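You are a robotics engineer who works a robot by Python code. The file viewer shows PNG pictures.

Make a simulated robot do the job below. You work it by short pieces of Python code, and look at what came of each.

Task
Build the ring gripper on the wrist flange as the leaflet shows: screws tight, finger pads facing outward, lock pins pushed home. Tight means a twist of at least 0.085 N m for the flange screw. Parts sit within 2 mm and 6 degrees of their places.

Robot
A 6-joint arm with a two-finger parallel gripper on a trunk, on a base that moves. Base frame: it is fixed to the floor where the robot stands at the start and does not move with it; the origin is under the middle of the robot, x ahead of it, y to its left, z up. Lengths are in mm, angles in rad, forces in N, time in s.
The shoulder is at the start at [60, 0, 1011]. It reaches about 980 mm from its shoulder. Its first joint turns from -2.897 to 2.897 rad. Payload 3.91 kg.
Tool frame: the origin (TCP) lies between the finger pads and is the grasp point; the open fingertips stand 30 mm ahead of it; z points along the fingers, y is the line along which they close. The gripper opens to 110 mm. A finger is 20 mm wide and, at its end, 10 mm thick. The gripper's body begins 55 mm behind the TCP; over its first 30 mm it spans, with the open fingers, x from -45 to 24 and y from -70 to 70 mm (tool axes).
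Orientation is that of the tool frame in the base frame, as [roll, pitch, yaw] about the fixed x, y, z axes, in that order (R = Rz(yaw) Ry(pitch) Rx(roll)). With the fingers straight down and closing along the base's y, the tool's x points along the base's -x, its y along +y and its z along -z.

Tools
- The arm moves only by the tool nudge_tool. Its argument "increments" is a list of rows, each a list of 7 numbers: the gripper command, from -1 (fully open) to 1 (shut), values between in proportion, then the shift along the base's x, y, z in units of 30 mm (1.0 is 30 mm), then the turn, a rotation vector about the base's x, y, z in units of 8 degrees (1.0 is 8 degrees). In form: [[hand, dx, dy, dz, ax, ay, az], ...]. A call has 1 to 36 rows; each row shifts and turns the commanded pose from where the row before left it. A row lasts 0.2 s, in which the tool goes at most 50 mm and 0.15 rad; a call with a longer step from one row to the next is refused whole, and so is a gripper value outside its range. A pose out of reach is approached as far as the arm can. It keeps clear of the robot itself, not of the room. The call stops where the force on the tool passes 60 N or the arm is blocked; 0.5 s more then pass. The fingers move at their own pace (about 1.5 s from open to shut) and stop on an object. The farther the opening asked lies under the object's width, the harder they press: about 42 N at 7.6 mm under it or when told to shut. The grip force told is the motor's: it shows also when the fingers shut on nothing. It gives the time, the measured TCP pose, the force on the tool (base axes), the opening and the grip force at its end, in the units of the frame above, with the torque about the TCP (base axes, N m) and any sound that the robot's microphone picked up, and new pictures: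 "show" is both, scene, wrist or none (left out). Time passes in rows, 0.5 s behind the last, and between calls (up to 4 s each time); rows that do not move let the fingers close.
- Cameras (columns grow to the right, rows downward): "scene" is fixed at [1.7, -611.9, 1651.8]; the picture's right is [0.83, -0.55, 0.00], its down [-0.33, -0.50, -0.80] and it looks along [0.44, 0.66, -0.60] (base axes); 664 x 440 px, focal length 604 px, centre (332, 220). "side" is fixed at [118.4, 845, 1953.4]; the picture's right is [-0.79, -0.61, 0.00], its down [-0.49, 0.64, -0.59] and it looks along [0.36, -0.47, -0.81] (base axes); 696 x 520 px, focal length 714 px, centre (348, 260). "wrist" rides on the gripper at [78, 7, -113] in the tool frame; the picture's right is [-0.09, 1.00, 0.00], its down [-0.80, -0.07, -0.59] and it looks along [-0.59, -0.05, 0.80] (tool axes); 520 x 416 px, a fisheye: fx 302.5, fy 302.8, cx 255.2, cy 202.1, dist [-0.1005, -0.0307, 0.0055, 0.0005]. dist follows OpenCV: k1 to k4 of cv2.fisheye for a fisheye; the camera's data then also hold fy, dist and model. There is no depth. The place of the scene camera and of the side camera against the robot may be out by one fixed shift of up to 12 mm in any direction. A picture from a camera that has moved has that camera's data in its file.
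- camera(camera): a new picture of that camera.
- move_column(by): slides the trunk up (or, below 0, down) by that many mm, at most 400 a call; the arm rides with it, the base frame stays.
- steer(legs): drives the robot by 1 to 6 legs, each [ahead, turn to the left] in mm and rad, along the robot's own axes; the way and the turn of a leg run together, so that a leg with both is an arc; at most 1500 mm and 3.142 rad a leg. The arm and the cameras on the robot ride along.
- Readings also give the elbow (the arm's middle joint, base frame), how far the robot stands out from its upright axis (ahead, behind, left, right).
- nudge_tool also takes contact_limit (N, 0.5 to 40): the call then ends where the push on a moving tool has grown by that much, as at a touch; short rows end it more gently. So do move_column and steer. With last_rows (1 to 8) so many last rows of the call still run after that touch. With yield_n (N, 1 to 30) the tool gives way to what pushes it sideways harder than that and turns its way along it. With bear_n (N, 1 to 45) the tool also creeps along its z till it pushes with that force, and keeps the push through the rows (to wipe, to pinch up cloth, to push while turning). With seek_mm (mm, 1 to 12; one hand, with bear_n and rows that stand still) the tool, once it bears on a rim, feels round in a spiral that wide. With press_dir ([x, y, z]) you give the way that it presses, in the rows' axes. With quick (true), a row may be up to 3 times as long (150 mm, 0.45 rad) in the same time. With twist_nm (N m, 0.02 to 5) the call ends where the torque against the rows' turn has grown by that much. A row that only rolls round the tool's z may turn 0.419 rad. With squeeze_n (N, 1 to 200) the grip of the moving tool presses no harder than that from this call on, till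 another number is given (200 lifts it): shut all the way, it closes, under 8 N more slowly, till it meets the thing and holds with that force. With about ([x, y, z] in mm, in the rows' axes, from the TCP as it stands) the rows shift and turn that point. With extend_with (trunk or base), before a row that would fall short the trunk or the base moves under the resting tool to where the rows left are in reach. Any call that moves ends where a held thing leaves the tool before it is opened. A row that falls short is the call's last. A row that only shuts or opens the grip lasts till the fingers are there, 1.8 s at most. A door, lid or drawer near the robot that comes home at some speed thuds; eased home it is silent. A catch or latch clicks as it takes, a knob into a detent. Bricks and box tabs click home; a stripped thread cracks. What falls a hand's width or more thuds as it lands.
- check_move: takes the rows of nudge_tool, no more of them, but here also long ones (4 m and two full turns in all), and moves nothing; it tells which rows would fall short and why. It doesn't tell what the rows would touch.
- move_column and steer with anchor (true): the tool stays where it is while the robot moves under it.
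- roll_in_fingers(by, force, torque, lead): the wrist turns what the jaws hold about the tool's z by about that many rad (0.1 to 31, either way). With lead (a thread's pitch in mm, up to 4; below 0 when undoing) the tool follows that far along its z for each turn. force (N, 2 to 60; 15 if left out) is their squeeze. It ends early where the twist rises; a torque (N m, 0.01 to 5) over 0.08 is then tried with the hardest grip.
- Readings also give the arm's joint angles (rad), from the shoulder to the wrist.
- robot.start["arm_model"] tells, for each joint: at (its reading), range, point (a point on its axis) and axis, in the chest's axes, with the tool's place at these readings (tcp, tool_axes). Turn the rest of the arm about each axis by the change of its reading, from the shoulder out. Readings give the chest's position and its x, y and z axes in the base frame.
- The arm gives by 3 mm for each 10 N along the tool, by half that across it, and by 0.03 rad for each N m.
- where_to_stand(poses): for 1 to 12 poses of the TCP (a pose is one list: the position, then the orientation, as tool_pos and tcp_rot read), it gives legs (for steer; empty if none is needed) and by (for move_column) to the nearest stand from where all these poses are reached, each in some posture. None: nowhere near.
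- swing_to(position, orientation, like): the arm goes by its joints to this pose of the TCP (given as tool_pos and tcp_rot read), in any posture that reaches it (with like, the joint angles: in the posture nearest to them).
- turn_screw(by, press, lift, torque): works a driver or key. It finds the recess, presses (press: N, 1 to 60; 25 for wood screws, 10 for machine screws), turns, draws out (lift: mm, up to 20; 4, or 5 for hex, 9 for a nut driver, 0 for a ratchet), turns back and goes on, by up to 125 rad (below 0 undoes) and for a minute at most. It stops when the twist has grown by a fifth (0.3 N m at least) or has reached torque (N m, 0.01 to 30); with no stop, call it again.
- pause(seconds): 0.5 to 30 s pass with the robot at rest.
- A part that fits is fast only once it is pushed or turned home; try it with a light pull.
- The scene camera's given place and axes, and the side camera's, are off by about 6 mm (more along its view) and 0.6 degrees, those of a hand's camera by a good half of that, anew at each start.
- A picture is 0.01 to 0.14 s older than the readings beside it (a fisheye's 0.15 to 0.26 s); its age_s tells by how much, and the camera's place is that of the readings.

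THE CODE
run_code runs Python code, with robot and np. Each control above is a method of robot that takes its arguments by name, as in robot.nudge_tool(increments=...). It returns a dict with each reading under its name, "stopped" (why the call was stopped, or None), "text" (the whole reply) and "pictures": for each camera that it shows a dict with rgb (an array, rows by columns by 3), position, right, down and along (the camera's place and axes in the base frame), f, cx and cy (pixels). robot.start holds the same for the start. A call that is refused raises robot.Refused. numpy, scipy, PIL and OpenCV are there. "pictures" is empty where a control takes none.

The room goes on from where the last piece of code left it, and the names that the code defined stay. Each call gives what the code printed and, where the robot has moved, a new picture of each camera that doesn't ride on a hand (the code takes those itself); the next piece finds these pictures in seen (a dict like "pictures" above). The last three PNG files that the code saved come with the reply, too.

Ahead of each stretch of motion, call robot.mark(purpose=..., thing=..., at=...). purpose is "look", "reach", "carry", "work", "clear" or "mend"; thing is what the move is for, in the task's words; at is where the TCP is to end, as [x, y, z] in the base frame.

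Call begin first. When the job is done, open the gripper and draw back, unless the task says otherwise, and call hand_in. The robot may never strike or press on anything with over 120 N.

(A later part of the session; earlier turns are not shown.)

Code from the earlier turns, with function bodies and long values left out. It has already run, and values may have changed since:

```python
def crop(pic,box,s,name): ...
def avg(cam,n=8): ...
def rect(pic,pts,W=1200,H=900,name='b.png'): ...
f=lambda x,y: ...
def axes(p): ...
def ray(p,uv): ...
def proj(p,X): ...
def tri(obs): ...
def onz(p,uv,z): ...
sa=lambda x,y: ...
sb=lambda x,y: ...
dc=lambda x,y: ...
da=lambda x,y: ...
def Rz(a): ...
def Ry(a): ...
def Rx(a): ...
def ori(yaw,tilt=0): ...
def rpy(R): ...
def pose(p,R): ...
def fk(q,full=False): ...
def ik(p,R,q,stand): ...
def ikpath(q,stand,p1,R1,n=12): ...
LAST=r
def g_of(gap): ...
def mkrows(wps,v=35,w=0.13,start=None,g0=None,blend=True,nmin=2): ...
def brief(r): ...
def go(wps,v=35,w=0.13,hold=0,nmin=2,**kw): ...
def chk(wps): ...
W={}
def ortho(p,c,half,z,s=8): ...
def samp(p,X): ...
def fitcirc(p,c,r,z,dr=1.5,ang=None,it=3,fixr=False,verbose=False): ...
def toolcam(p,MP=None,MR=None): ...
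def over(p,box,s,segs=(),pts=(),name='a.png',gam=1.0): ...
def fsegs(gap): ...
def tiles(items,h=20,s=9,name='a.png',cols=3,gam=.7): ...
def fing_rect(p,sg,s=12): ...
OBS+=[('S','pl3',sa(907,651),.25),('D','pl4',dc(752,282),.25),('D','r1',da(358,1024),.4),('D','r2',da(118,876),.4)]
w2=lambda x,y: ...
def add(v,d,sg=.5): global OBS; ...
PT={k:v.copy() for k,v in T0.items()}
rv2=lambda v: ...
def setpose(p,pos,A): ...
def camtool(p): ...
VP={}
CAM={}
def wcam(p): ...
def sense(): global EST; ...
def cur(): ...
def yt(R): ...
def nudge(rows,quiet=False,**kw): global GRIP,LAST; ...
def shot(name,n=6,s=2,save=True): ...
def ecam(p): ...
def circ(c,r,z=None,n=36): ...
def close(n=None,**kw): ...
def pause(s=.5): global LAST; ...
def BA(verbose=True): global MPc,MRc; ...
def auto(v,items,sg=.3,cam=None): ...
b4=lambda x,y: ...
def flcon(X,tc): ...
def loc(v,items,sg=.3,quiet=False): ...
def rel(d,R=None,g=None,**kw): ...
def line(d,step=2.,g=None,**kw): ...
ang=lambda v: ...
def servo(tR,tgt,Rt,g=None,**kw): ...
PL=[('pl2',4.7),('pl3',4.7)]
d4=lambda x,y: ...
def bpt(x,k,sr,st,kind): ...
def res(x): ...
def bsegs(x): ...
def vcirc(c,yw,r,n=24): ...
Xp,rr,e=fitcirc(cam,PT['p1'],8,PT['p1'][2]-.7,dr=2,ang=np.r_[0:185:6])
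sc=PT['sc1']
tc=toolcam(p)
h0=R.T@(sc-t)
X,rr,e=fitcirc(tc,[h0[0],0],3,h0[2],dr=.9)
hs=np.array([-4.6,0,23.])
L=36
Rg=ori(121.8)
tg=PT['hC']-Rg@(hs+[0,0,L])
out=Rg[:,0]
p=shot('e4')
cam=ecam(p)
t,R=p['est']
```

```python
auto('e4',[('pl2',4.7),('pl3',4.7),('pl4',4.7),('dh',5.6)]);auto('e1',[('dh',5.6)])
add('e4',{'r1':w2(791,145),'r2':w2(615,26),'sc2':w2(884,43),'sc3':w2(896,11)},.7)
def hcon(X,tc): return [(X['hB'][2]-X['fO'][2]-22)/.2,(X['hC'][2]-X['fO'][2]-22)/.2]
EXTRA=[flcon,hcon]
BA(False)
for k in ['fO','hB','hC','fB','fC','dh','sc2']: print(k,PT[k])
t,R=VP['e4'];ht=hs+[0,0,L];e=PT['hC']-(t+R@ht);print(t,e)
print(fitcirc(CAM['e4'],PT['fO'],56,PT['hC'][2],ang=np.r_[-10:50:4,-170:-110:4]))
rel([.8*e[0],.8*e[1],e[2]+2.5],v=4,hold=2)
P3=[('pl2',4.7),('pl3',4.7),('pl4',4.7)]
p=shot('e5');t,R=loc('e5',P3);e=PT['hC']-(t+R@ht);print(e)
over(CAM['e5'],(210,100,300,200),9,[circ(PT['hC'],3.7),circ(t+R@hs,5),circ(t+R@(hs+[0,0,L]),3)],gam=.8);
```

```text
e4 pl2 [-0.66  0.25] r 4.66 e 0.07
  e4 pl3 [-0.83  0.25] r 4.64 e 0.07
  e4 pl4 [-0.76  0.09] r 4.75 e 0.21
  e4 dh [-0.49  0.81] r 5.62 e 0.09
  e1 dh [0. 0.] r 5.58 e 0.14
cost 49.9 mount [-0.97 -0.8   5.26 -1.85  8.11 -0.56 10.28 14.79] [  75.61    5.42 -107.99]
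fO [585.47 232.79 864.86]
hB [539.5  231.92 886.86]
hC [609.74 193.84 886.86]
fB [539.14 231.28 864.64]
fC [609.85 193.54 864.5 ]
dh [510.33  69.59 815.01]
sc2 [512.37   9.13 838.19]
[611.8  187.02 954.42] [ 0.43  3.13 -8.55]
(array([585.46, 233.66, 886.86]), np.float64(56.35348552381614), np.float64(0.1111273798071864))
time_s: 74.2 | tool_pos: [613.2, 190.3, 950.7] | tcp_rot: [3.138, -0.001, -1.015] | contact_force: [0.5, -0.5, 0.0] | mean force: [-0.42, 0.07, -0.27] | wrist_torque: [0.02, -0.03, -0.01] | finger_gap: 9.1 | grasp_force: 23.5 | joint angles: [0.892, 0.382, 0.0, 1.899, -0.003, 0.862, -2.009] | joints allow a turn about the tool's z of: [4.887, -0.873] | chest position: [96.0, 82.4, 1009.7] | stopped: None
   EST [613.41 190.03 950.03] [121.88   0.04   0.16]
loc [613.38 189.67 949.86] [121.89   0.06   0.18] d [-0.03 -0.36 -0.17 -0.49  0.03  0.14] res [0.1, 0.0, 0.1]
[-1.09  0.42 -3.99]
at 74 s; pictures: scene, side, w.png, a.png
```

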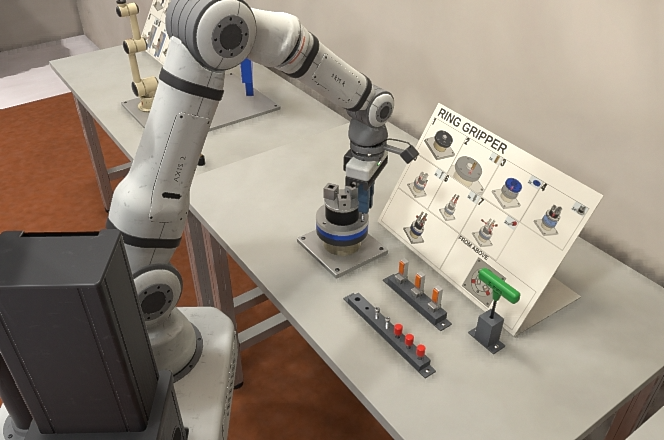

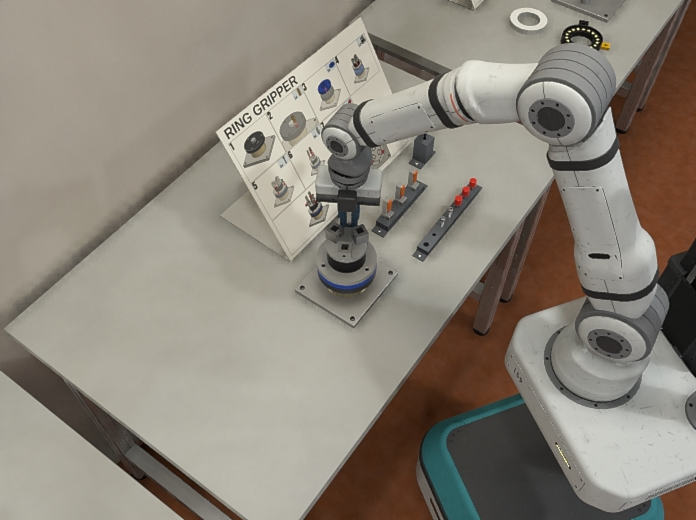

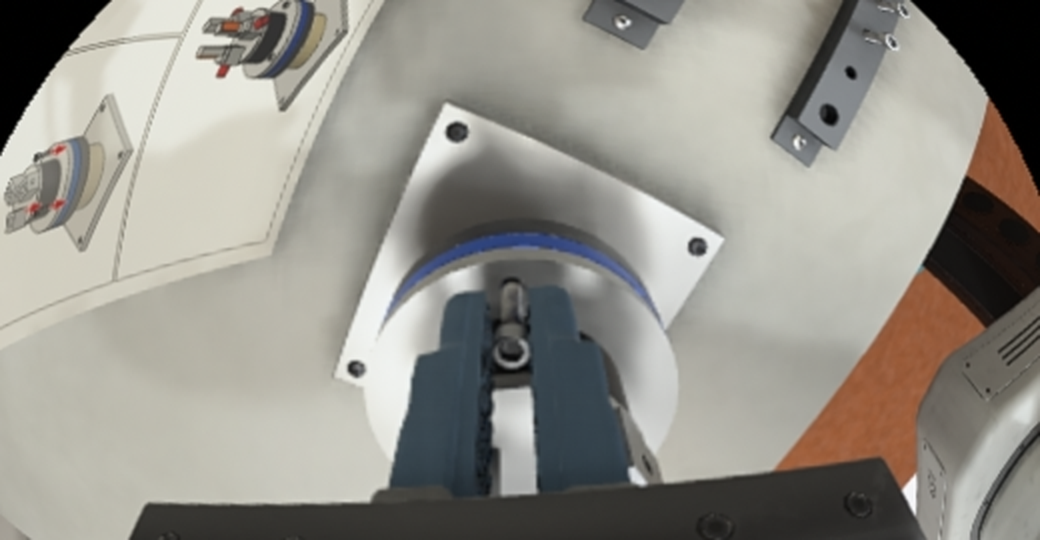

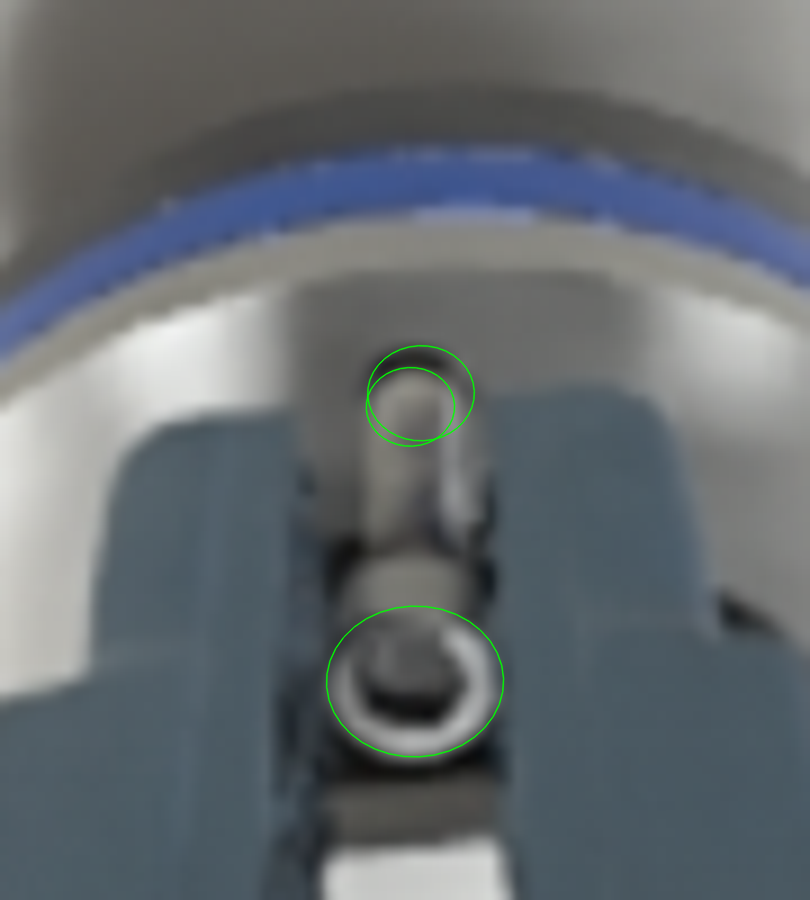

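```python
line([0,0,-29],2.5,first=[-.75,.55,0],contact_limit=4,hold=2)
p=shot('e6');t,R=loc('e6',P3);e=PT['hC']-(t+R@ht);print(e)
over(CAM['e6'],(210,100,300,200),9,[circ(PT['hC'],3.7),circ(t+R@hs,5)],gam=.8);
```

```text
time_s: 77.2 | tool_pos: [612.0, 191.5, 920.5] | tcp_rot: [3.136, -0.001, -1.015] | contact_force: [-1.7, -0.6, 0.5] | mean force: [-1.09, -0.75, -0.09] | wrist_torque: [-0.01, 0.01, 0.04] | finger_gap: 9.1 | grasp_force: 22.8 | joint angles: [0.89, 0.426, 0.0, 1.927, -0.003, 0.792, -2.007] | joints allow a turn about the tool's z of: [4.887, -0.873] | chest position: [95.8, 82.3, 1009.7] | stopped: None
   EST [612.14 191.02 920.34] [121.94   0.05   0.24]
loc [612.23 190.68 920.34] [121.94   0.07   0.23] d [ 0.09 -0.34 -0.   -0.17 -0.15 -0.02] res [0.1, 0.1, 0.1]
[ 0.11 -0.56 25.52]
at 77 s; pictures: scene, side, w.png, a.png
```

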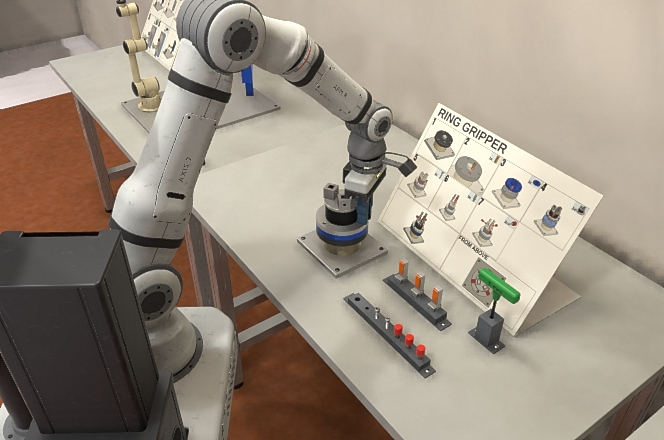

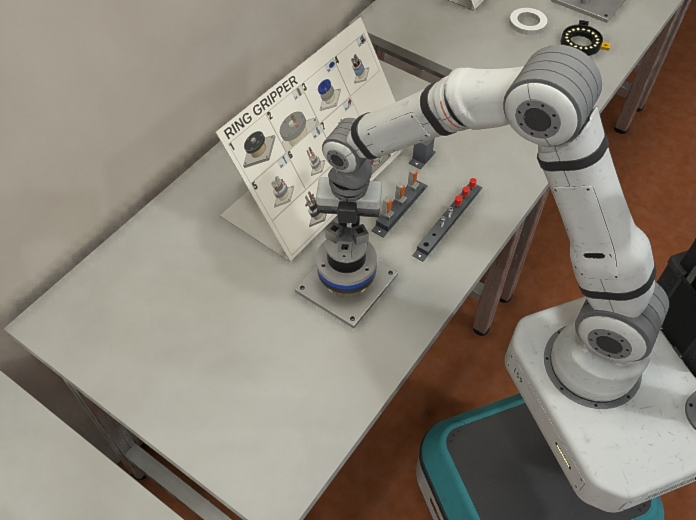

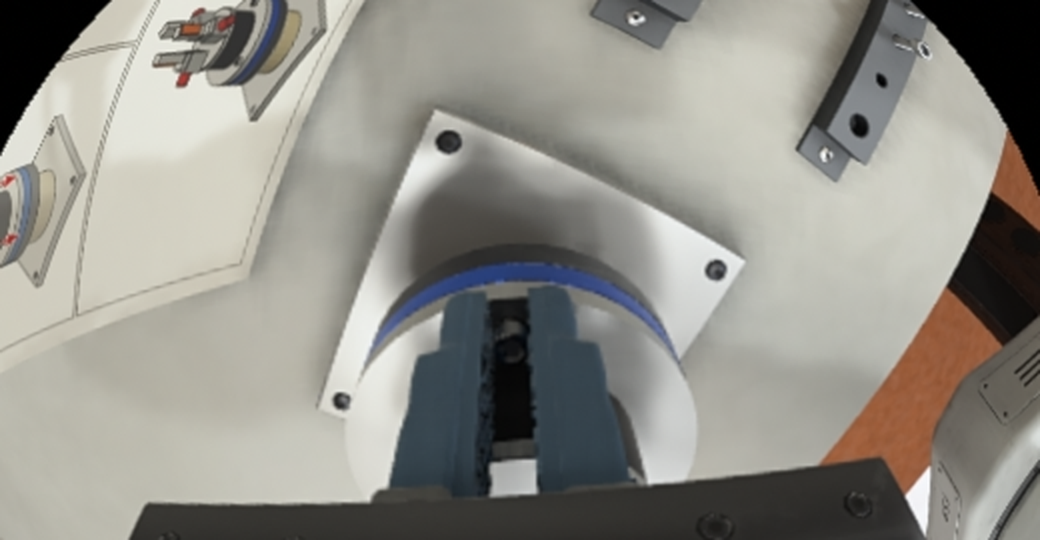

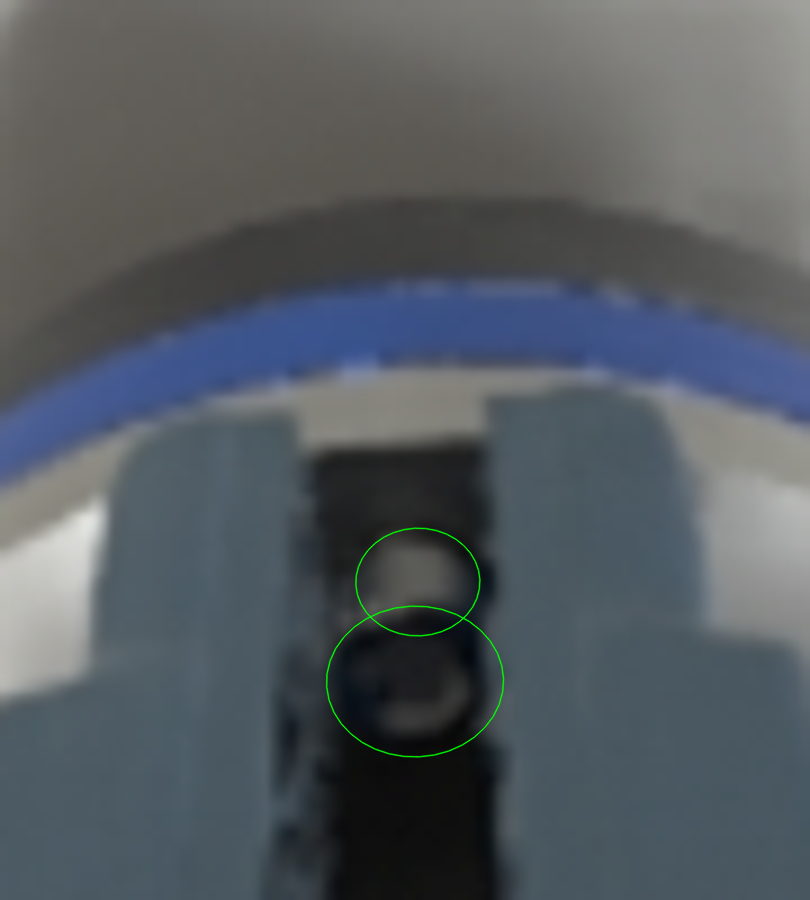

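```python
line([0,0,-3.0],1,contact_limit=3,hold=2)
p=shot('e7',save=False);t,R=loc('e7',P3);print('head top',t+R@hs)
```

```text
time_s: 78.3 | tool_pos: [611.8, 190.6, 920.3] | tcp_rot: [3.136, -0.001, -1.015] | contact_force: [-1.3, -2.8, 0.8] | wrist_torque: [-0.03, 0.03, 0.02] | finger_gap: 9.1 | grasp_force: 22.7 | joint angles: [0.89, 0.428, 0.0, 1.929, -0.005, 0.789, -2.005] | joints allow a turn about the tool's z of: [4.887, -0.873] | chest position: [95.8, 82.1, 1009.7] | stopped in row 3: the force on the tool changed by as much as was asked; the commanded pose now lies on the row's line, as far along as the tool got | stopped: stopped in row 3: the force on the tool changed by as much as was asked; the commanded pose now lies on the row's line, as far along as the tool got
   EST [611.47 190.22 919.63] [121.9    0.11   0.27]
loc [611.78 190.42 919.46] [121.9    0.12   0.26] d [ 0.31  0.2  -0.17 -0.07 -0.26 -0.05] res [0.0, 0.2, 0.2]
head top [609.29 194.23 896.45]
at 78 s; pictures: scene, side
```

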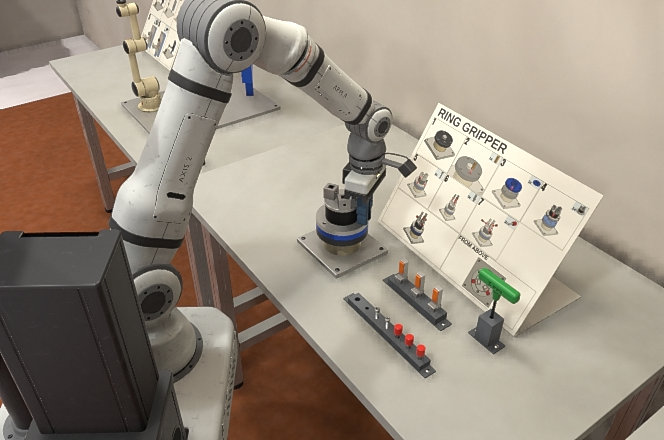

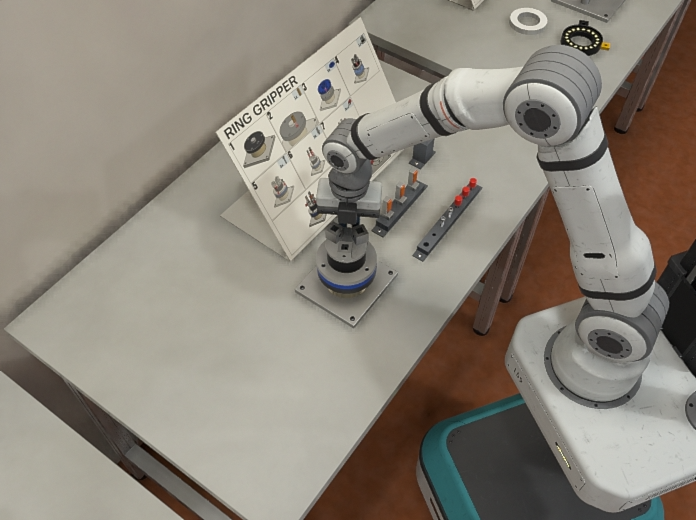

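```python
robot.mark(purpose='clear',thing='flange screw 1',at=[619,178,935])
nudge([[g_of(17),0,0,0,0,0,0]])
Rg=ori(2);sc=PT['sc2'];tg=sc-Rg@[-4.5,0,23]
robot.mark(purpose='reach',thing='flange screw 2',at=list(tg))
t,R=cur()
go([(t+R[:,0]*8+[0,0,14],None,None),([600,140,940],ori(92),g_of(18)),([520,30,905],ori(15),None),(tg+[0,0,16],Rg,None)],hold=2)
p=shot('f1');t,R=loc('f1',[('sc2',3.,dict(dr=1.2)),('sc3',3.,dict(dr=1.2)),('dh',5.6)]);print(R.T@(sc-t))
over(CAM['f1'],(170,80,380,220),5,[circ(sc,5),circ(sc,3,815),circ(PT['sc3'],5),circ(PT['dh'],5.6)],gam=.8);
```

```text
time_s: 79.0 | tool_pos: [612.9, 191.1, 919.4] | tcp_rot: [3.136, -0.001, -1.015] | contact_force: [-0.6, -0.2, 0.4] | mean force: [-0.72, -0.74, 0.4] | wrist_torque: [-0.01, 0.01, 0.01] | finger_gap: 17.0 | grasp_force: 0.1 | joint angles: [0.89, 0.431, 0.0, 1.923, -0.005, 0.792, -2.005] | joints allow a turn about the tool's z of: [4.887, -0.873] | chest position: [95.9, 82.3, 1009.7] | stopped: None
   EST [613.12 190.81 919.41] [121.89   0.08   0.31]
time_s: 83.4 | tool_pos: [505.7, 9.3, 877.5] | tcp_rot: [3.141, 0.004, -3.106] | contact_force: [0.6, -0.1, 0.3] | mean force: [0.07, -0.33, -0.2] | wrist_torque: [-0.02, 0.04, 0.01] | finger_gap: 17.0 | grasp_force: 0.0 | joint angles: [1.326, 0.34, 0.0, 2.238, 0.002, 0.562, -0.354] | joints allow a turn about the tool's z of: [3.316, -2.618] | chest position: [95.8, 82.2, 1009.7] | stopped: None
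   EST [505.73   9.47 877.62] [ 2.05 -0.15 -0.  ]
loc [505.88   8.39 877.92] [ 2.03 -0.16 -0.01] d [ 0.15 -1.08  0.3  -0.13 -0.08 -0.47] res [0.6, 0.6, 0.1]
[-6.41  0.52 39.76]
at 83 s; pictures: scene, side, w.png, a.png
```

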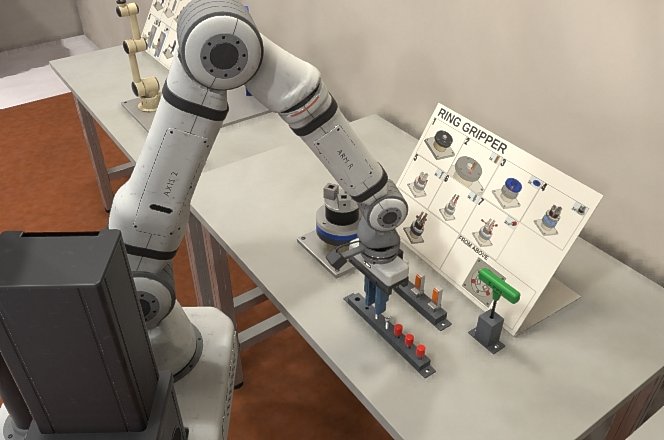

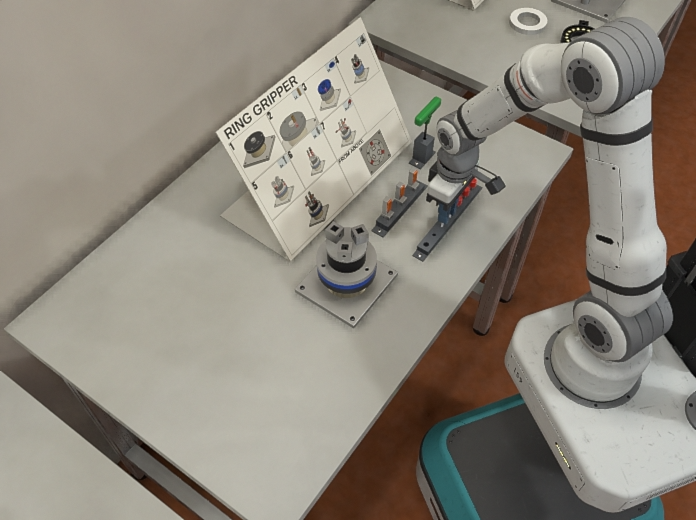

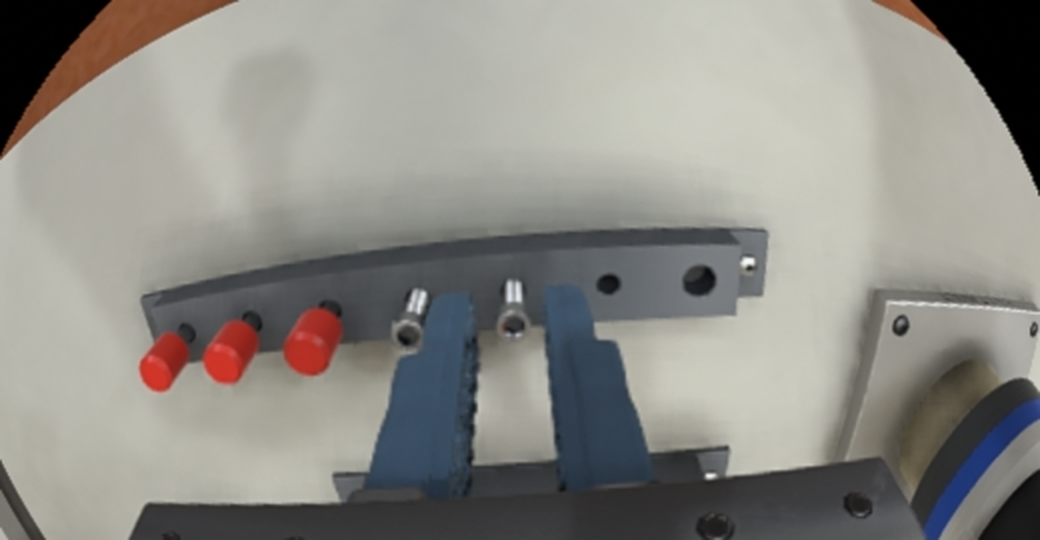

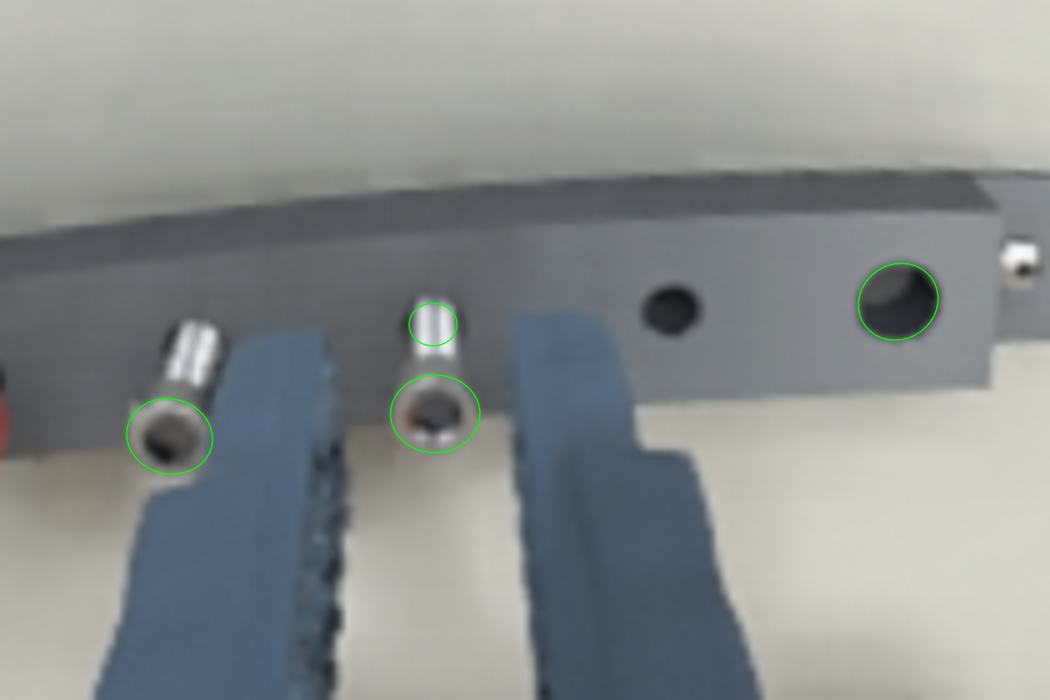

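```python
PT['sh1']=np.r_[PT['sc1'][:2],PT['dh'][2]]
auto('f1',[('sc2',3.,dict(dr=1.)),('sc3',3.,dict(dr=1.)),('dh',5.6),('sh1',3.7),('pl2',4.7),('pl1',4.7)]);auto('e4',[('sh1',3.7)])
crop(W['f1'],(60,135,185,205),8,'b.png')
def pick_screw(v,k,Rg,refs):
    sc=PT[k];tg=sc-Rg@[-4.7,0,23]
    servo(VP[v],tg,Rg,v=10)
    close(20)
    p=shot(v+'g',save=False);t,R=loc(v+'g',refs);h0=R.T@(sc-t)
    X,rr,e=fitcirc(toolcam(p),[h0[0],0],3,h0[2],dr=.9);print('in hand',h0,X,rr,e)
    return h0,X
h0,X=pick_screw('f1','sc2',Rg,[('dh',5.6),('sh1',3.7),('pl2',4.7)])
hs=np.array([(h0[0]+X[0])/2,0,h0[2]]);ht=hs+[0,0,L]
if 8<LAST['finger_gap']<10 and abs(h0[0]-X[0])<1:
    Rg=ori(1.8);tg=PT['hB']-Rg@ht;out=Rg[:,0]
    robot.mark(purpose='carry',thing='flange screw 2',at=list(tg-[0,0,26]))
    t,R=cur()
    go([(t+[0,0,22],None,None),([508,60,925],None,None),(tg+out*20+[0,-25,16],Rg,None),(tg+out*3+[0,-2,10],Rg,None),(tg+[0,0,6],Rg,None)],v=28,hold=2)
    p=shot('f2');t,R=loc('f2',[('pl1',4.7),('pl2',4.7)]);e=PT['hB']-(t+R@ht);print(e)
    over(CAM['f2'],(210,100,300,200),9,[circ(PT['hB'],3.7),circ(t+R@hs,5),circ(t+R@ht,3)],gam=.8);
```

```text
f1 sc2 [-0.37 -0.1 ] r 2.94 e 0.12
  f1 sc3 [0.33 0.21] r 3.35 e 0.11
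  f1 dh [-0.02  0.03] r 5.68 e 0.08
  f1 sh1 [ 0.23 -0.27] r 3.48 e 0.12
  f1 pl2 [-0.37  1.09] r 5.11 e 0.21
  f1 pl1 [-1.06  2.93] r 5.33 e 0.27
  e4 sh1 [-0.11  0.15] r 3.44 e 0.07
time_s: 84.5 | tool_pos: [509.5, 10.2, 860.7] | tcp_rot: [3.139, 0.002, -3.106] | contact_force: [-0.4, 0.5, -0.5] | wrist_torque: [-0.01, 0.02, -0.01] | finger_gap: 17.0 | grasp_force: 0.1 | joint angles: [1.323, 0.38, 0.0, 2.239, 0.002, 0.522, -0.351] | joints allow a turn about the tool's z of: [3.316, -2.618] | chest position: [96.0, 82.3, 1009.7] | stopped: None
   EST [508.78  10.5  860.8 ] [ 2.02 -0.05  0.05]
time_s: 86.1 | tool_pos: [509.8, 11.1, 862.1] | tcp_rot: [3.139, 0.002, -3.106] | contact_force: [-0.5, -0.1, -0.9] | mean force: [-0.16, -0.1, 0.14] | wrist_torque: [0.01, 0.01, -0.01] | finger_gap: 8.4 | grasp_force: 23.6 | joint angles: [1.323, 0.38, 0.0, 2.239, 0.002, 0.522, -0.351] | joints allow a turn about the tool's z of: [3.316, -2.618] | chest position: [95.9, 82.3, 1009.7] | stopped: None
   EST [508.95  10.81 861.53] [ 2.02 -0.05  0.05]
loc [508.66   9.84 860.96] [ 2.02 -0.05  0.01] d [-0.29 -0.97 -0.57 -0.65  0.14 -0.1 ] res [0.1, 0.1, 0.2]
in hand [-3.66 -0.84 22.78] [-3.89  0.03 22.78] 3.1124978548040043 0.16210494862686597
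time_s: 89.1 | tool_pos: [534.6, 231.9, 951.6] | tcp_rot: [-3.138, -0.002, -3.108] | contact_force: [-0.2, -0.8, -0.2] | mean force: [-0.19, 0.07, -0.26] | wrist_torque: [-0.02, -0.03, -0.01] | finger_gap: 8.4 | grasp_force: 23.5 | joint angles: [0.773, 0.237, 0.0, 2.119, -0.003, 0.787, 0.204] | joints allow a turn about the tool's z of: [2.793, -3.142] | chest position: [95.9, 82.3, 1009.7] | stopped: None
   EST [534.74 231.21 950.39] [ 1.94  0.14 -0.19]
loc [534.47 231.15 950.29] [ 1.96  0.15 -0.2 ] d [-0.26 -0.06 -0.1  -0.14  0.28  0.26] res [0.2, 0.0]
[ 1.4   0.86 -4.64]
at 89 s; pictures: scene, side, b.png, w.png, a.png
```

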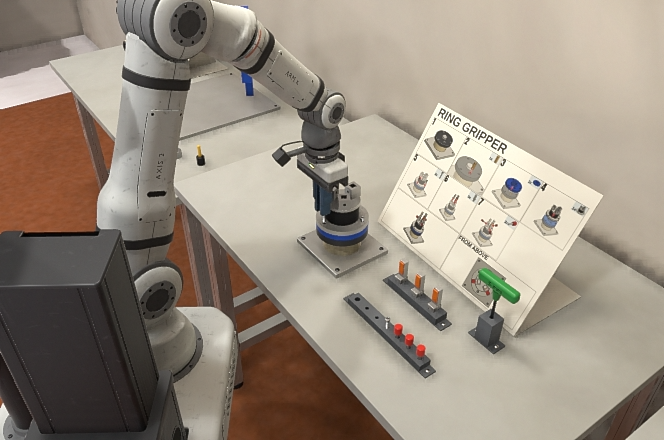

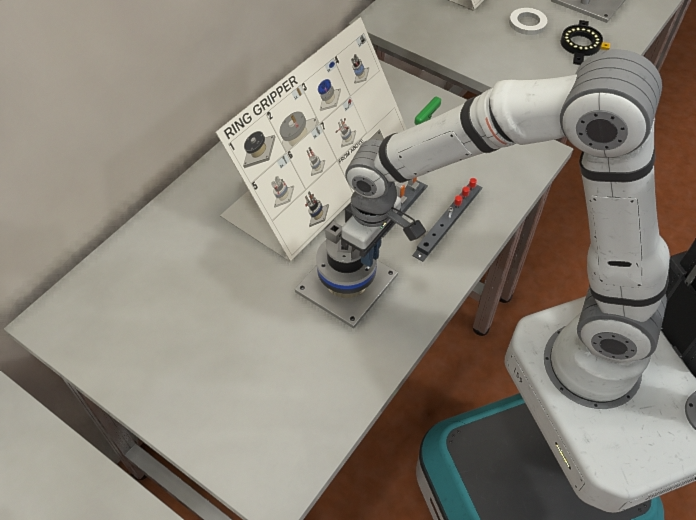

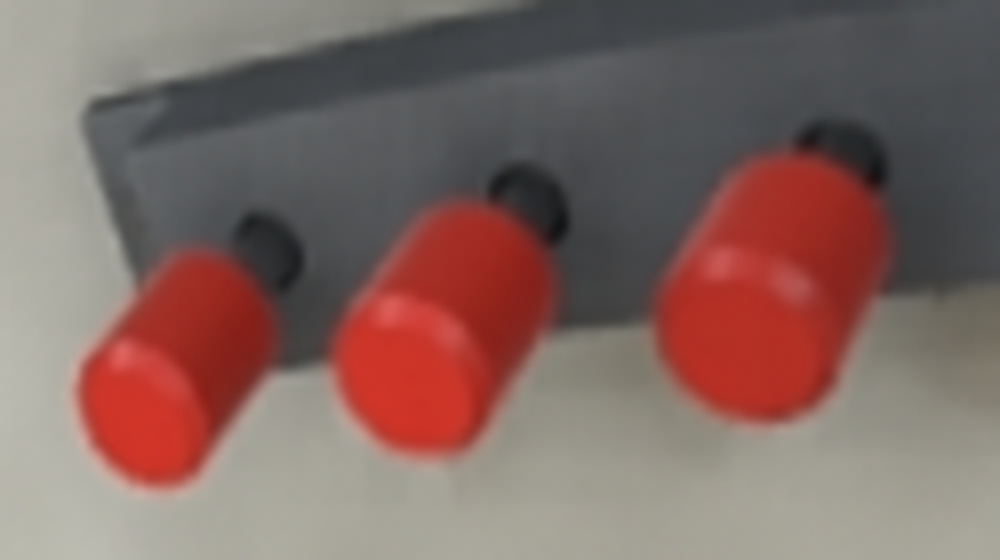

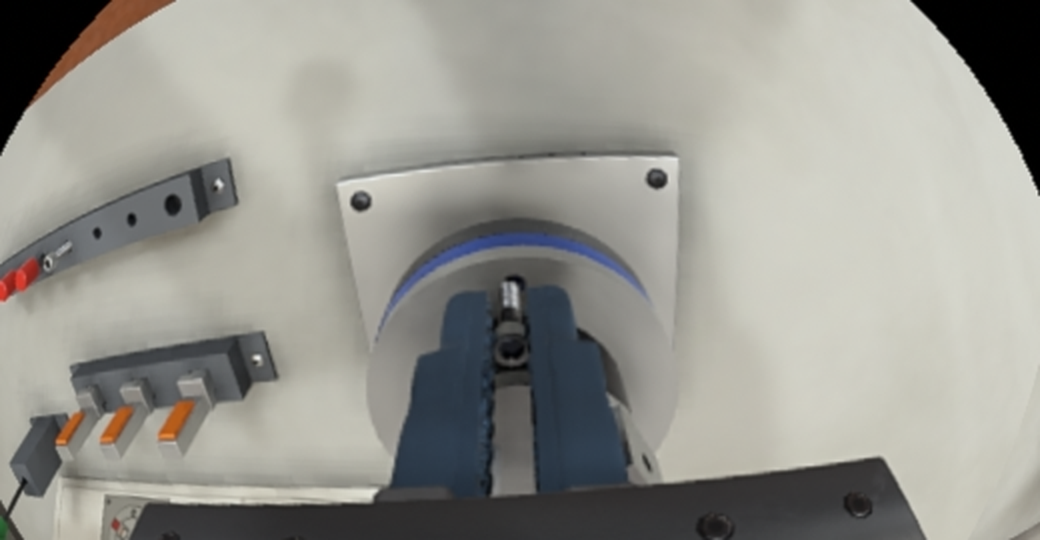

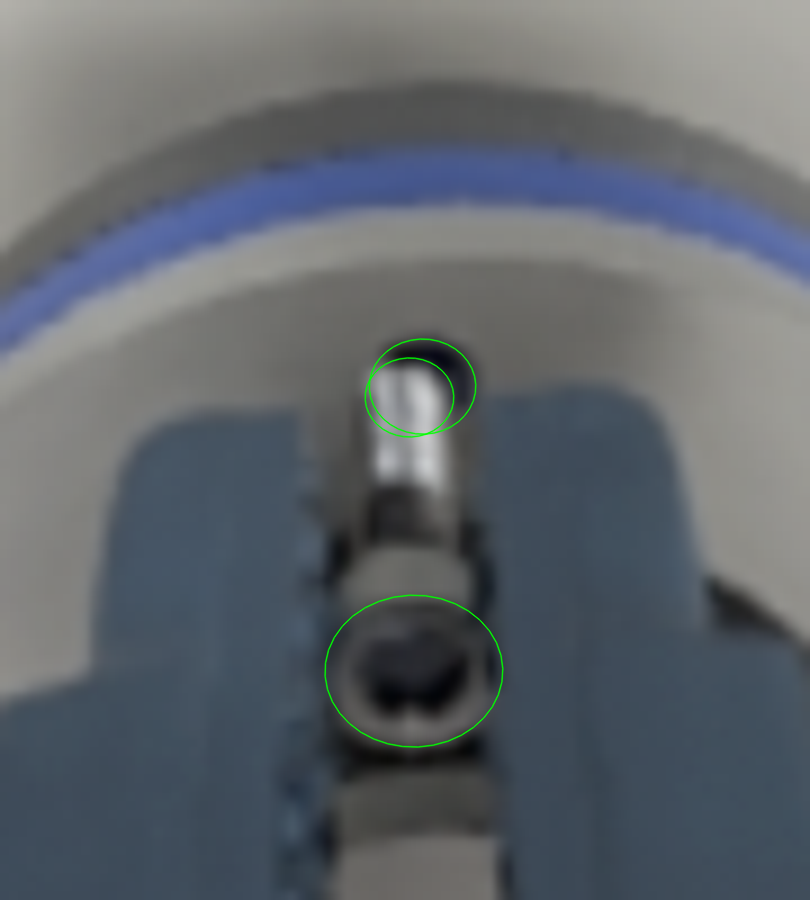

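```python
OBS=[o for o in OBS if not(o[0]=='f1' and o[1]=='pl1')]
auto('f2',[('pl1',4.7),('pl2',4.7),('dh',5.6),('sh1',3.5)])
def insert_screw(v,k,e,refs,ht):
    rel([.75*e[0],.75*e[1],e[2]+2.3],v=4,hold=2,quiet=True)
    p=shot(v+'h',save=False);t,R=loc(v+'h',refs);e=PT[k]-(t+R@ht);print(e)
    over(CAM[v+'h'],(210,100,300,200),9,[circ(PT[k],3.7),circ(t+R@hs,5),circ(t+R@ht,3)],gam=.8)
    if np.hypot(*e[:2])>1.3: return
    line([0,0,e[2]-29],2.5,first=[.6*e[0],.6*e[1],0],contact_limit=4,hold=2)
    p=shot(v+'i',save=False);t,R=loc(v+'i',refs);print('head top',t+R@hs)
ht=ht+[0,-.15,0]
insert_screw('f2','hB',e+[0,.15,0],[('pl1',4.7),('pl2',4.7)],ht)
```

```text
f2 pl1 [0.15 0.03] r 4.69 e 0.09
  f2 pl2 [-0.05 -0.01] r 4.73 e 0.07
  f2 dh [0.45 0.13] r 5.47 e 0.08
  f2 sh1 [0.62 0.13] r 3.43 e 0.14
loc [535.67 231.02 948.38] [ 1.98  0.16 -0.19] d [-0.3   0.1   0.14  0.1   0.34  0.02] res [0.2, 0.2]
[ 0.21  1.13 -2.73]
time_s: 93.4 | tool_pos: [536.3, 231.3, 919.0] | tcp_rot: [-3.13, -0.008, -3.109] | contact_force: [-0.4, -0.2, 0.3] | wrist_torque: [-0.06, -0.02, 0.02] | finger_gap: 8.4 | grasp_force: 24.0 | joint angles: [0.77, 0.298, 0.0, 2.14, -0.014, 0.712, 0.216] | joints allow a turn about the tool's z of: [2.793, -3.142] | chest position: [95.9, 82.3, 1009.7] | stopped in row 14: the force on the tool changed by as much as was asked; the commanded pose now lies on the row's line, as far along as the tool got | stopped: stopped in row 14: the force on the tool changed by as much as was asked; the commanded pose now lies on the row's line, as far along as the tool got
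   EST [535.92 231.34 919.44] [ 1.91  0.41 -0.67]
loc [535.9  231.36 919.37] [ 1.89  0.41 -0.66] d [-0.02  0.02 -0.08  0.14  0.02 -0.42] res [0.1, 0.2]
head top [539.52 231.22 896.56]
at 93 s; pictures: scene, side, a.png
```

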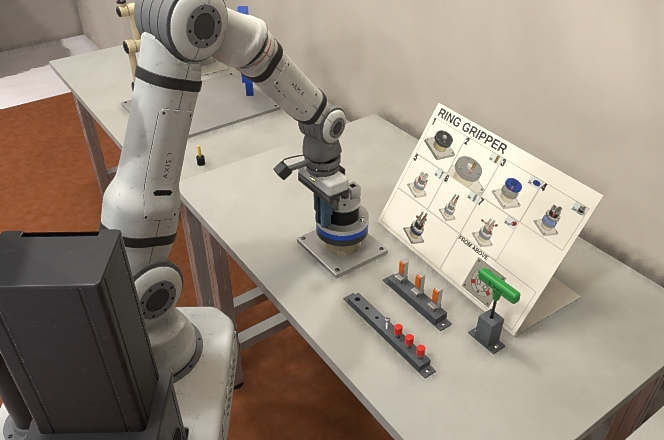

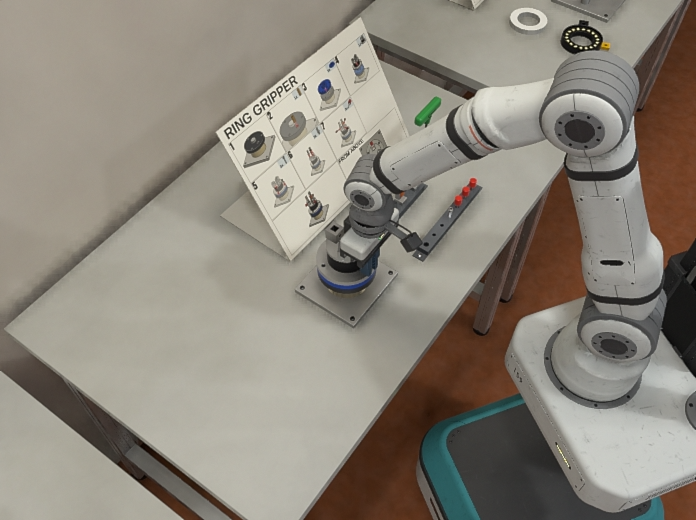

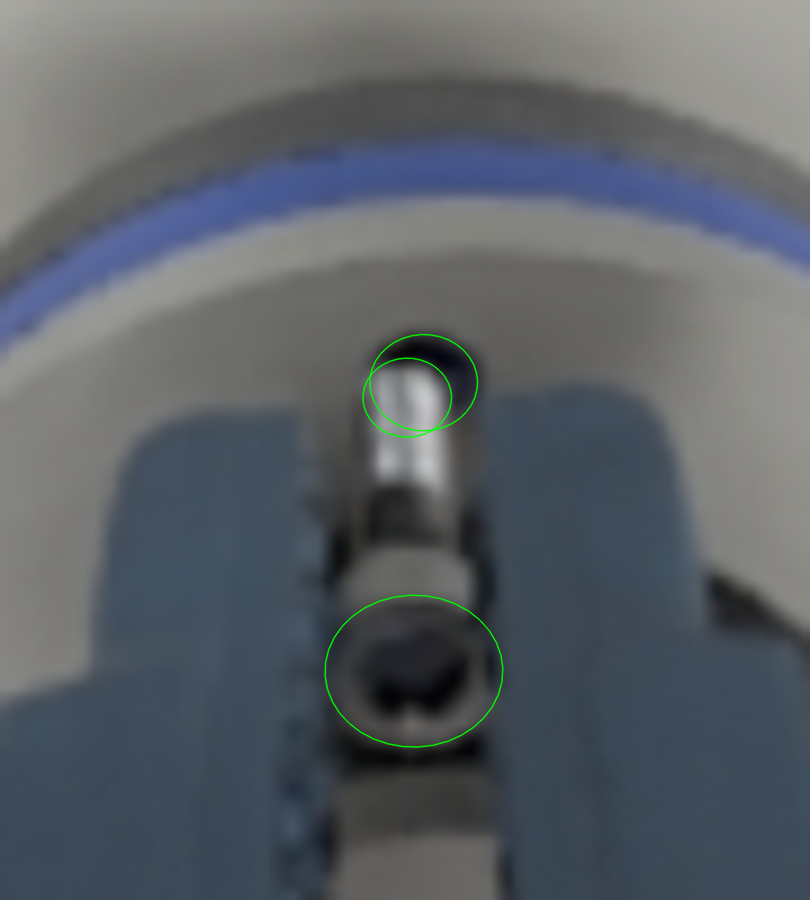

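```python
robot.mark(purpose='clear',thing='flange screw 2',at=[527,231,935])
nudge([[g_of(17),0,0,0,0,0,0]],quiet=True)
Rg=ori(-88);sc=PT['sc3'];tg=sc-Rg@[-4.7,0,23]
robot.mark(purpose='reach',thing='flange screw 3',at=list(tg))
t,R=cur()
go([(t+R[:,0]*9+[0,0,14],None,None),([508,190,940],ori(-16),g_of(18)),([512,10,900],ori(-80),None),(tg+[0,0,16],Rg,None)],hold=2)
PT['sh2']=np.r_[PT['sc2'][:2],PT['dh'][2]]
p=shot('g1');t,R=loc('g1',[('sc3',3.,dict(dr=1.2)),('dh',5.6),('sh1',3.5)]);print(R.T@(sc-t))
over(CAM['g1'],(190,0,320,250),4,[circ(sc,5),circ(sc,3,815),circ(PT['sh1'],3.5),circ(PT['sh2'],3.5),circ(PT['dh'],5.6),circ(PT['p1'],7)],gam=.8);
```

```text
time_s: 97.6 | tool_pos: [512.6, -15.4, 877.3] | tcp_rot: [-3.141, -0.001, 1.609] | contact_force: [0.7, -0.3, -0.4] | mean force: [0.3, -0.18, 0.08] | wrist_torque: [0.0, -0.02, 0.04] | finger_gap: 17.7 | grasp_force: 0.0 | joint angles: [1.382, 0.368, 0.0, 2.19, 0.0, 0.583, 1.159] | joints allow a turn about the tool's z of: [1.745, -4.189] | chest position: [96.0, 82.3, 1009.7] | stopped: None
   EST [513.21 -15.92 877.39] [-87.78   0.03  -0.04]
loc [512.73 -17.55 878.82] [-87.77   0.02  -0.05] d [-0.48 -1.63  1.43 -0.18  0.19  0.18] res [0.7, 0.1, 0.3]
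[-3.69  0.62 40.65]
at 98 s; pictures: scene, side, w.png, a.png
```

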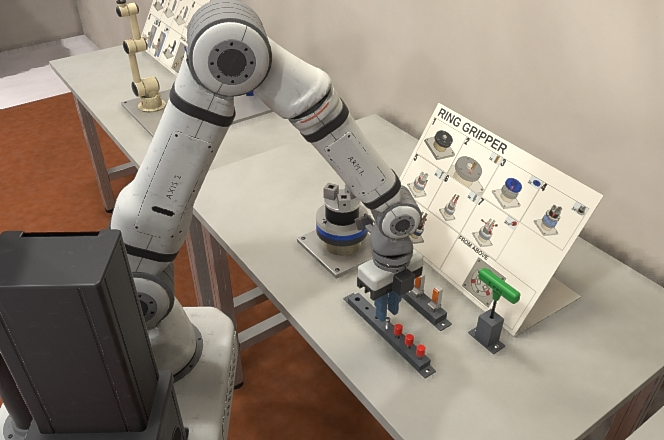

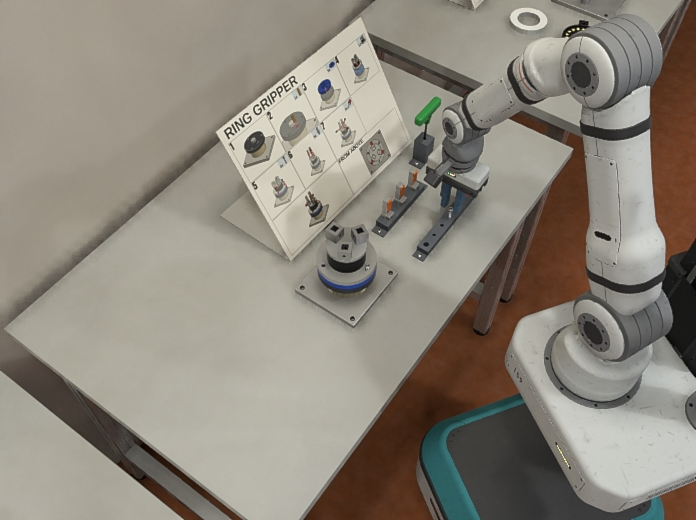

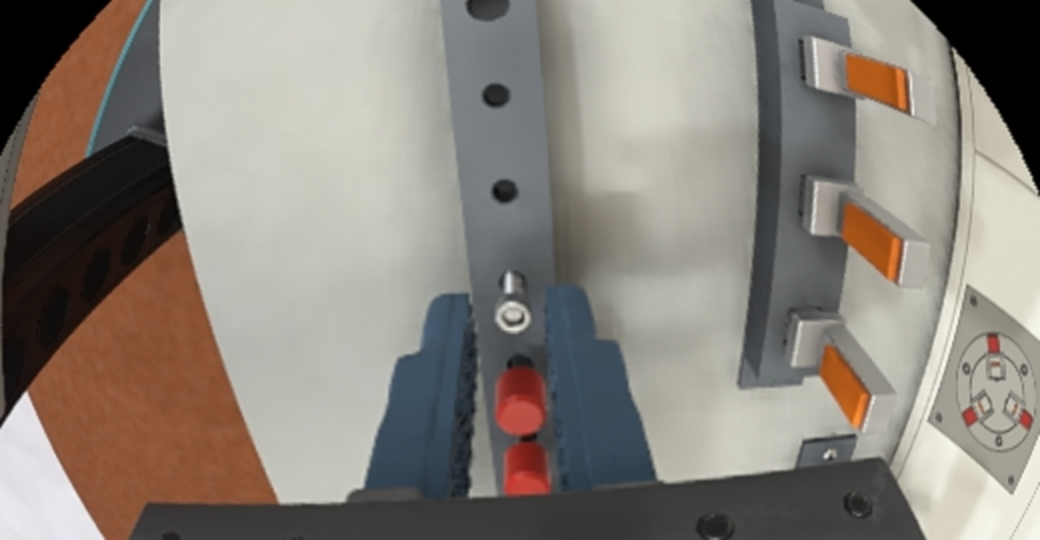

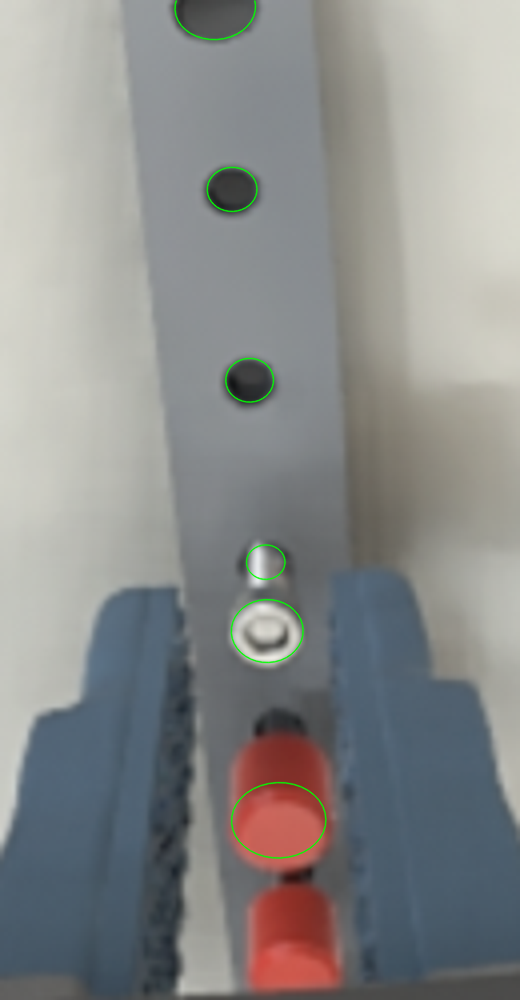

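```python
auto('g1',[('sh1',3.5),('sh2',3.5),('dh',5.6,dict(ang=np.r_[170:375:6]))]);add('g1',{'sc3':(190+266/4-.5,632/4-.5)},.4)
add('f2',{'sh2':w2(97,233),'r1':w2(218,186),'r2':w2(257,359)},.6)
OBS=[o for o in OBS if not(o[0]=='e1' and o[1]=='p1')]
def rcon(X,tc): return [(X['dh'][2]-X['sh1'][2])/.1,(X['dh'][2]-X['sh2'][2])/.1]+list((X['dh']+X['sh2']-2*X['sh1'])[:2]/.1)+list((X['sh1']-X['sc1'])[:2]/.25)+list((X['sh2']-X['sc2'])[:2]/.25)
EXTRA=[flcon,hcon,rcon]
BA()
for k in ['dh','sh1','sh2','sc1','sc2','sc3','fO','fA','hB','hC']: print(k,PT[k])
```

```text
g1 sh1 [-0.01 -0.2 ] r 3.77 e 0.07
  g1 sh2 [ 0.07 -0.31] r 3.67 e 0.07
  g1 dh [ 0.04 -0.1 ] r 6.04 e 0.07
cost 57.5 mount [-0.72 -0.84  5.75 -1.55  6.47 -0.28 10.15 14.62] [  75.33    5.64 -107.58]
D [-10.73  -0.81  -0.61   1.99  -1.16   3.38] rms 0.18 []
S [-3.72  3.27 -0.09 -0.82 -1.12 -0.46] rms 0.12 []
a1 [-1.55  0.87  0.33 -0.29 -0.99  4.15] rms 0.38 []
a2 [ 0.79 -0.29  1.18  1.82 -1.15 -1.76] rms 0.14 []
a3 [ 0.47  0.05 -0.15  0.24  1.43 -0.81] rms 0.19 []
a4 [-0.26  0.22  0.03  0.04  0.2   0.28] rms 0.17 []
b1 [ 0.5  -0.13 -0.39 -0.33 -0.57  0.38] rms 0.28 [('fA', [-0.6, -0.3])]
b4 [-0.14  0.3  -0.12 -0.36 -0.33 -0.07] rms 0.29 []
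c1 [-0.17  0.03 -0.09 -0.    0.16  0.05] rms 0.05 []
c3 [-0.29  0.08 -0.01  0.15  0.29 -0.2 ] rms 0.23 []
d1 [ 0.34 -0.17  0.13  0.21  0.18 -0.11] rms 0.11 []
d7 [-0.05  0.19  0.2   0.17  0.06 -0.35] rms 0.06 []
e1 [-0.02  0.85 -0.1   0.14 -0.06 -0.08] rms 0.23 []
e4 [ 0.41 -0.28  0.05 -0.04 -0.42  1.08] rms 0.19 []
f1 [ 0.42 -0.39 -0.11 -0.27 -0.18 -1.33] rms 0.25 []
f2 [-0.29  0.15 -0.01  0.03  0.23  0.01] rms 0.22 []
g1 [-0.31 -0.96  0.39 -0.21  0.26  0.38] rms 0.16 []
dh [510.55  69.91 815.04]
sh1 [511.53  39.81 815.05]
sh2 [512.51   9.7  815.04]
sc1 [511.43  39.86 838.04]
sc2 [512.36   9.69 837.99]
sc3 [513.56 -20.26 838.06]
fO [585.57 232.84 864.74]
fA [607.51 273.56 864.46]
hB [539.57 232.06 886.74]
hC [609.64 193.98 886.74]
at 98 s; pictures: none, as the robot has not moved
```

```python
h0,X=pick_screw('g1','sc3',ori(-88),[('sh2',3.7),('sh1',3.7)])
hs=np.array([(h0[0]+X[0])/2,0,h0[2]]);ht=hs+[0,0,L]
PT['hA']=np.array([607.45,273.9,886.74])
if 8<LAST['finger_gap']<10 and abs(h0[0]-X[0])<1:
    Rg=ori(-118.2);tg=PT['hA']-Rg@ht;out=Rg[:,0]
    robot.mark(purpose='carry',thing='flange screw 3',at=list(tg-[0,0,26]))
    t,R=cur()
    go([(t+[0,0,25],None,None),([522,20,950],ori(-92),None),([565,160,1028],ori(-108),None),([603,262,1030],Rg,None),(tg+out*8+[0,0,68],Rg,None),(tg+out*3+[0,0,25],Rg,None),(tg+[0,0,6],Rg,None)],v=30,hold=2)
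    p=shot('g2');RA=[('pl1',4.7),('pl4',4.7)];t,R=loc('g2',RA);e=PT['hA']-(t+R@ht);print(e)
    over(CAM['g2'],(210,100,300,200),9,[circ(PT['hA'],3.7),circ(t+R@hs,5),circ(t+R@ht,3)],gam=.8);
```

```text
time_s: 98.7 | tool_pos: [515.1, -14.9, 860.1] | tcp_rot: [-3.14, 0.0, 1.603] | contact_force: [0.7, 0.2, -0.1] | wrist_torque: [0.01, -0.01, 0.04] | finger_gap: 17.7 | grasp_force: 0.0 | joint angles: [1.377, 0.408, 0.0, 2.197, 0.0, 0.539, 1.173] | joints allow a turn about the tool's z of: [1.745, -4.189] | chest position: [95.9, 82.3, 1009.7] | stopped: None
   EST [514.54 -14.83 859.6 ] [-88.23   0.01  -0.14]
time_s: 100.3 | tool_pos: [515.3, -16.2, 859.3] | tcp_rot: [3.141, 0.002, 1.601] | contact_force: [-0.4, -0.3, -0.4] | mean force: [0.07, 0.04, 0.43] | wrist_torque: [-0.04, 0.01, -0.01] | finger_gap: 9.0 | grasp_force: 20.5 | joint angles: [1.375, 0.405, 0.0, 2.199, -0.002, 0.534, 1.175] | joints allow a turn about the tool's z of: [1.745, -4.189] | chest position: [95.9, 82.3, 1009.7] | stopped: None
   EST [514.4  -15.07 859.65] [-88.2   -0.09   0.07]
loc [514.62 -15.57 859.73] [-88.2   -0.1    0.08] d [ 0.22 -0.5   0.08 -0.13 -0.08  0.04] res [0.1, 0.1]
in hand [-4.62 -1.24 21.67] [-4.72 -0.06 21.67] 3.1635244978623183 0.0896155951903832
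time_s: 104.4 | tool_pos: [609.3, 278.8, 952.2] | tcp_rot: [3.14, 0.002, 1.08] | contact_force: [0.2, 0.2, 0.6] | mean force: [0.21, -0.24, -0.38] | wrist_torque: [0.01, 0.03, -0.04] | finger_gap: 9.0 | grasp_force: 20.8 | joint angles: [0.714, 0.41, 0.0, 1.852, -0.003, 0.88, 2.358] | joints allow a turn about the tool's z of: [0.524, -5.236] | chest position: [95.9, 82.4, 1009.7] | stopped: None
   EST [609.55 279.61 950.69] [-118.14   -0.11    0.06]
loc [609.73 279.6  950.91] [-118.13   -0.11    0.06] d [ 0.18 -0.01  0.22  0.02 -0.    0.14] res [0.2, 0.3]
[-0.08 -1.45 -6.51]
at 104 s; pictures: scene, side, w.png, a.png
```

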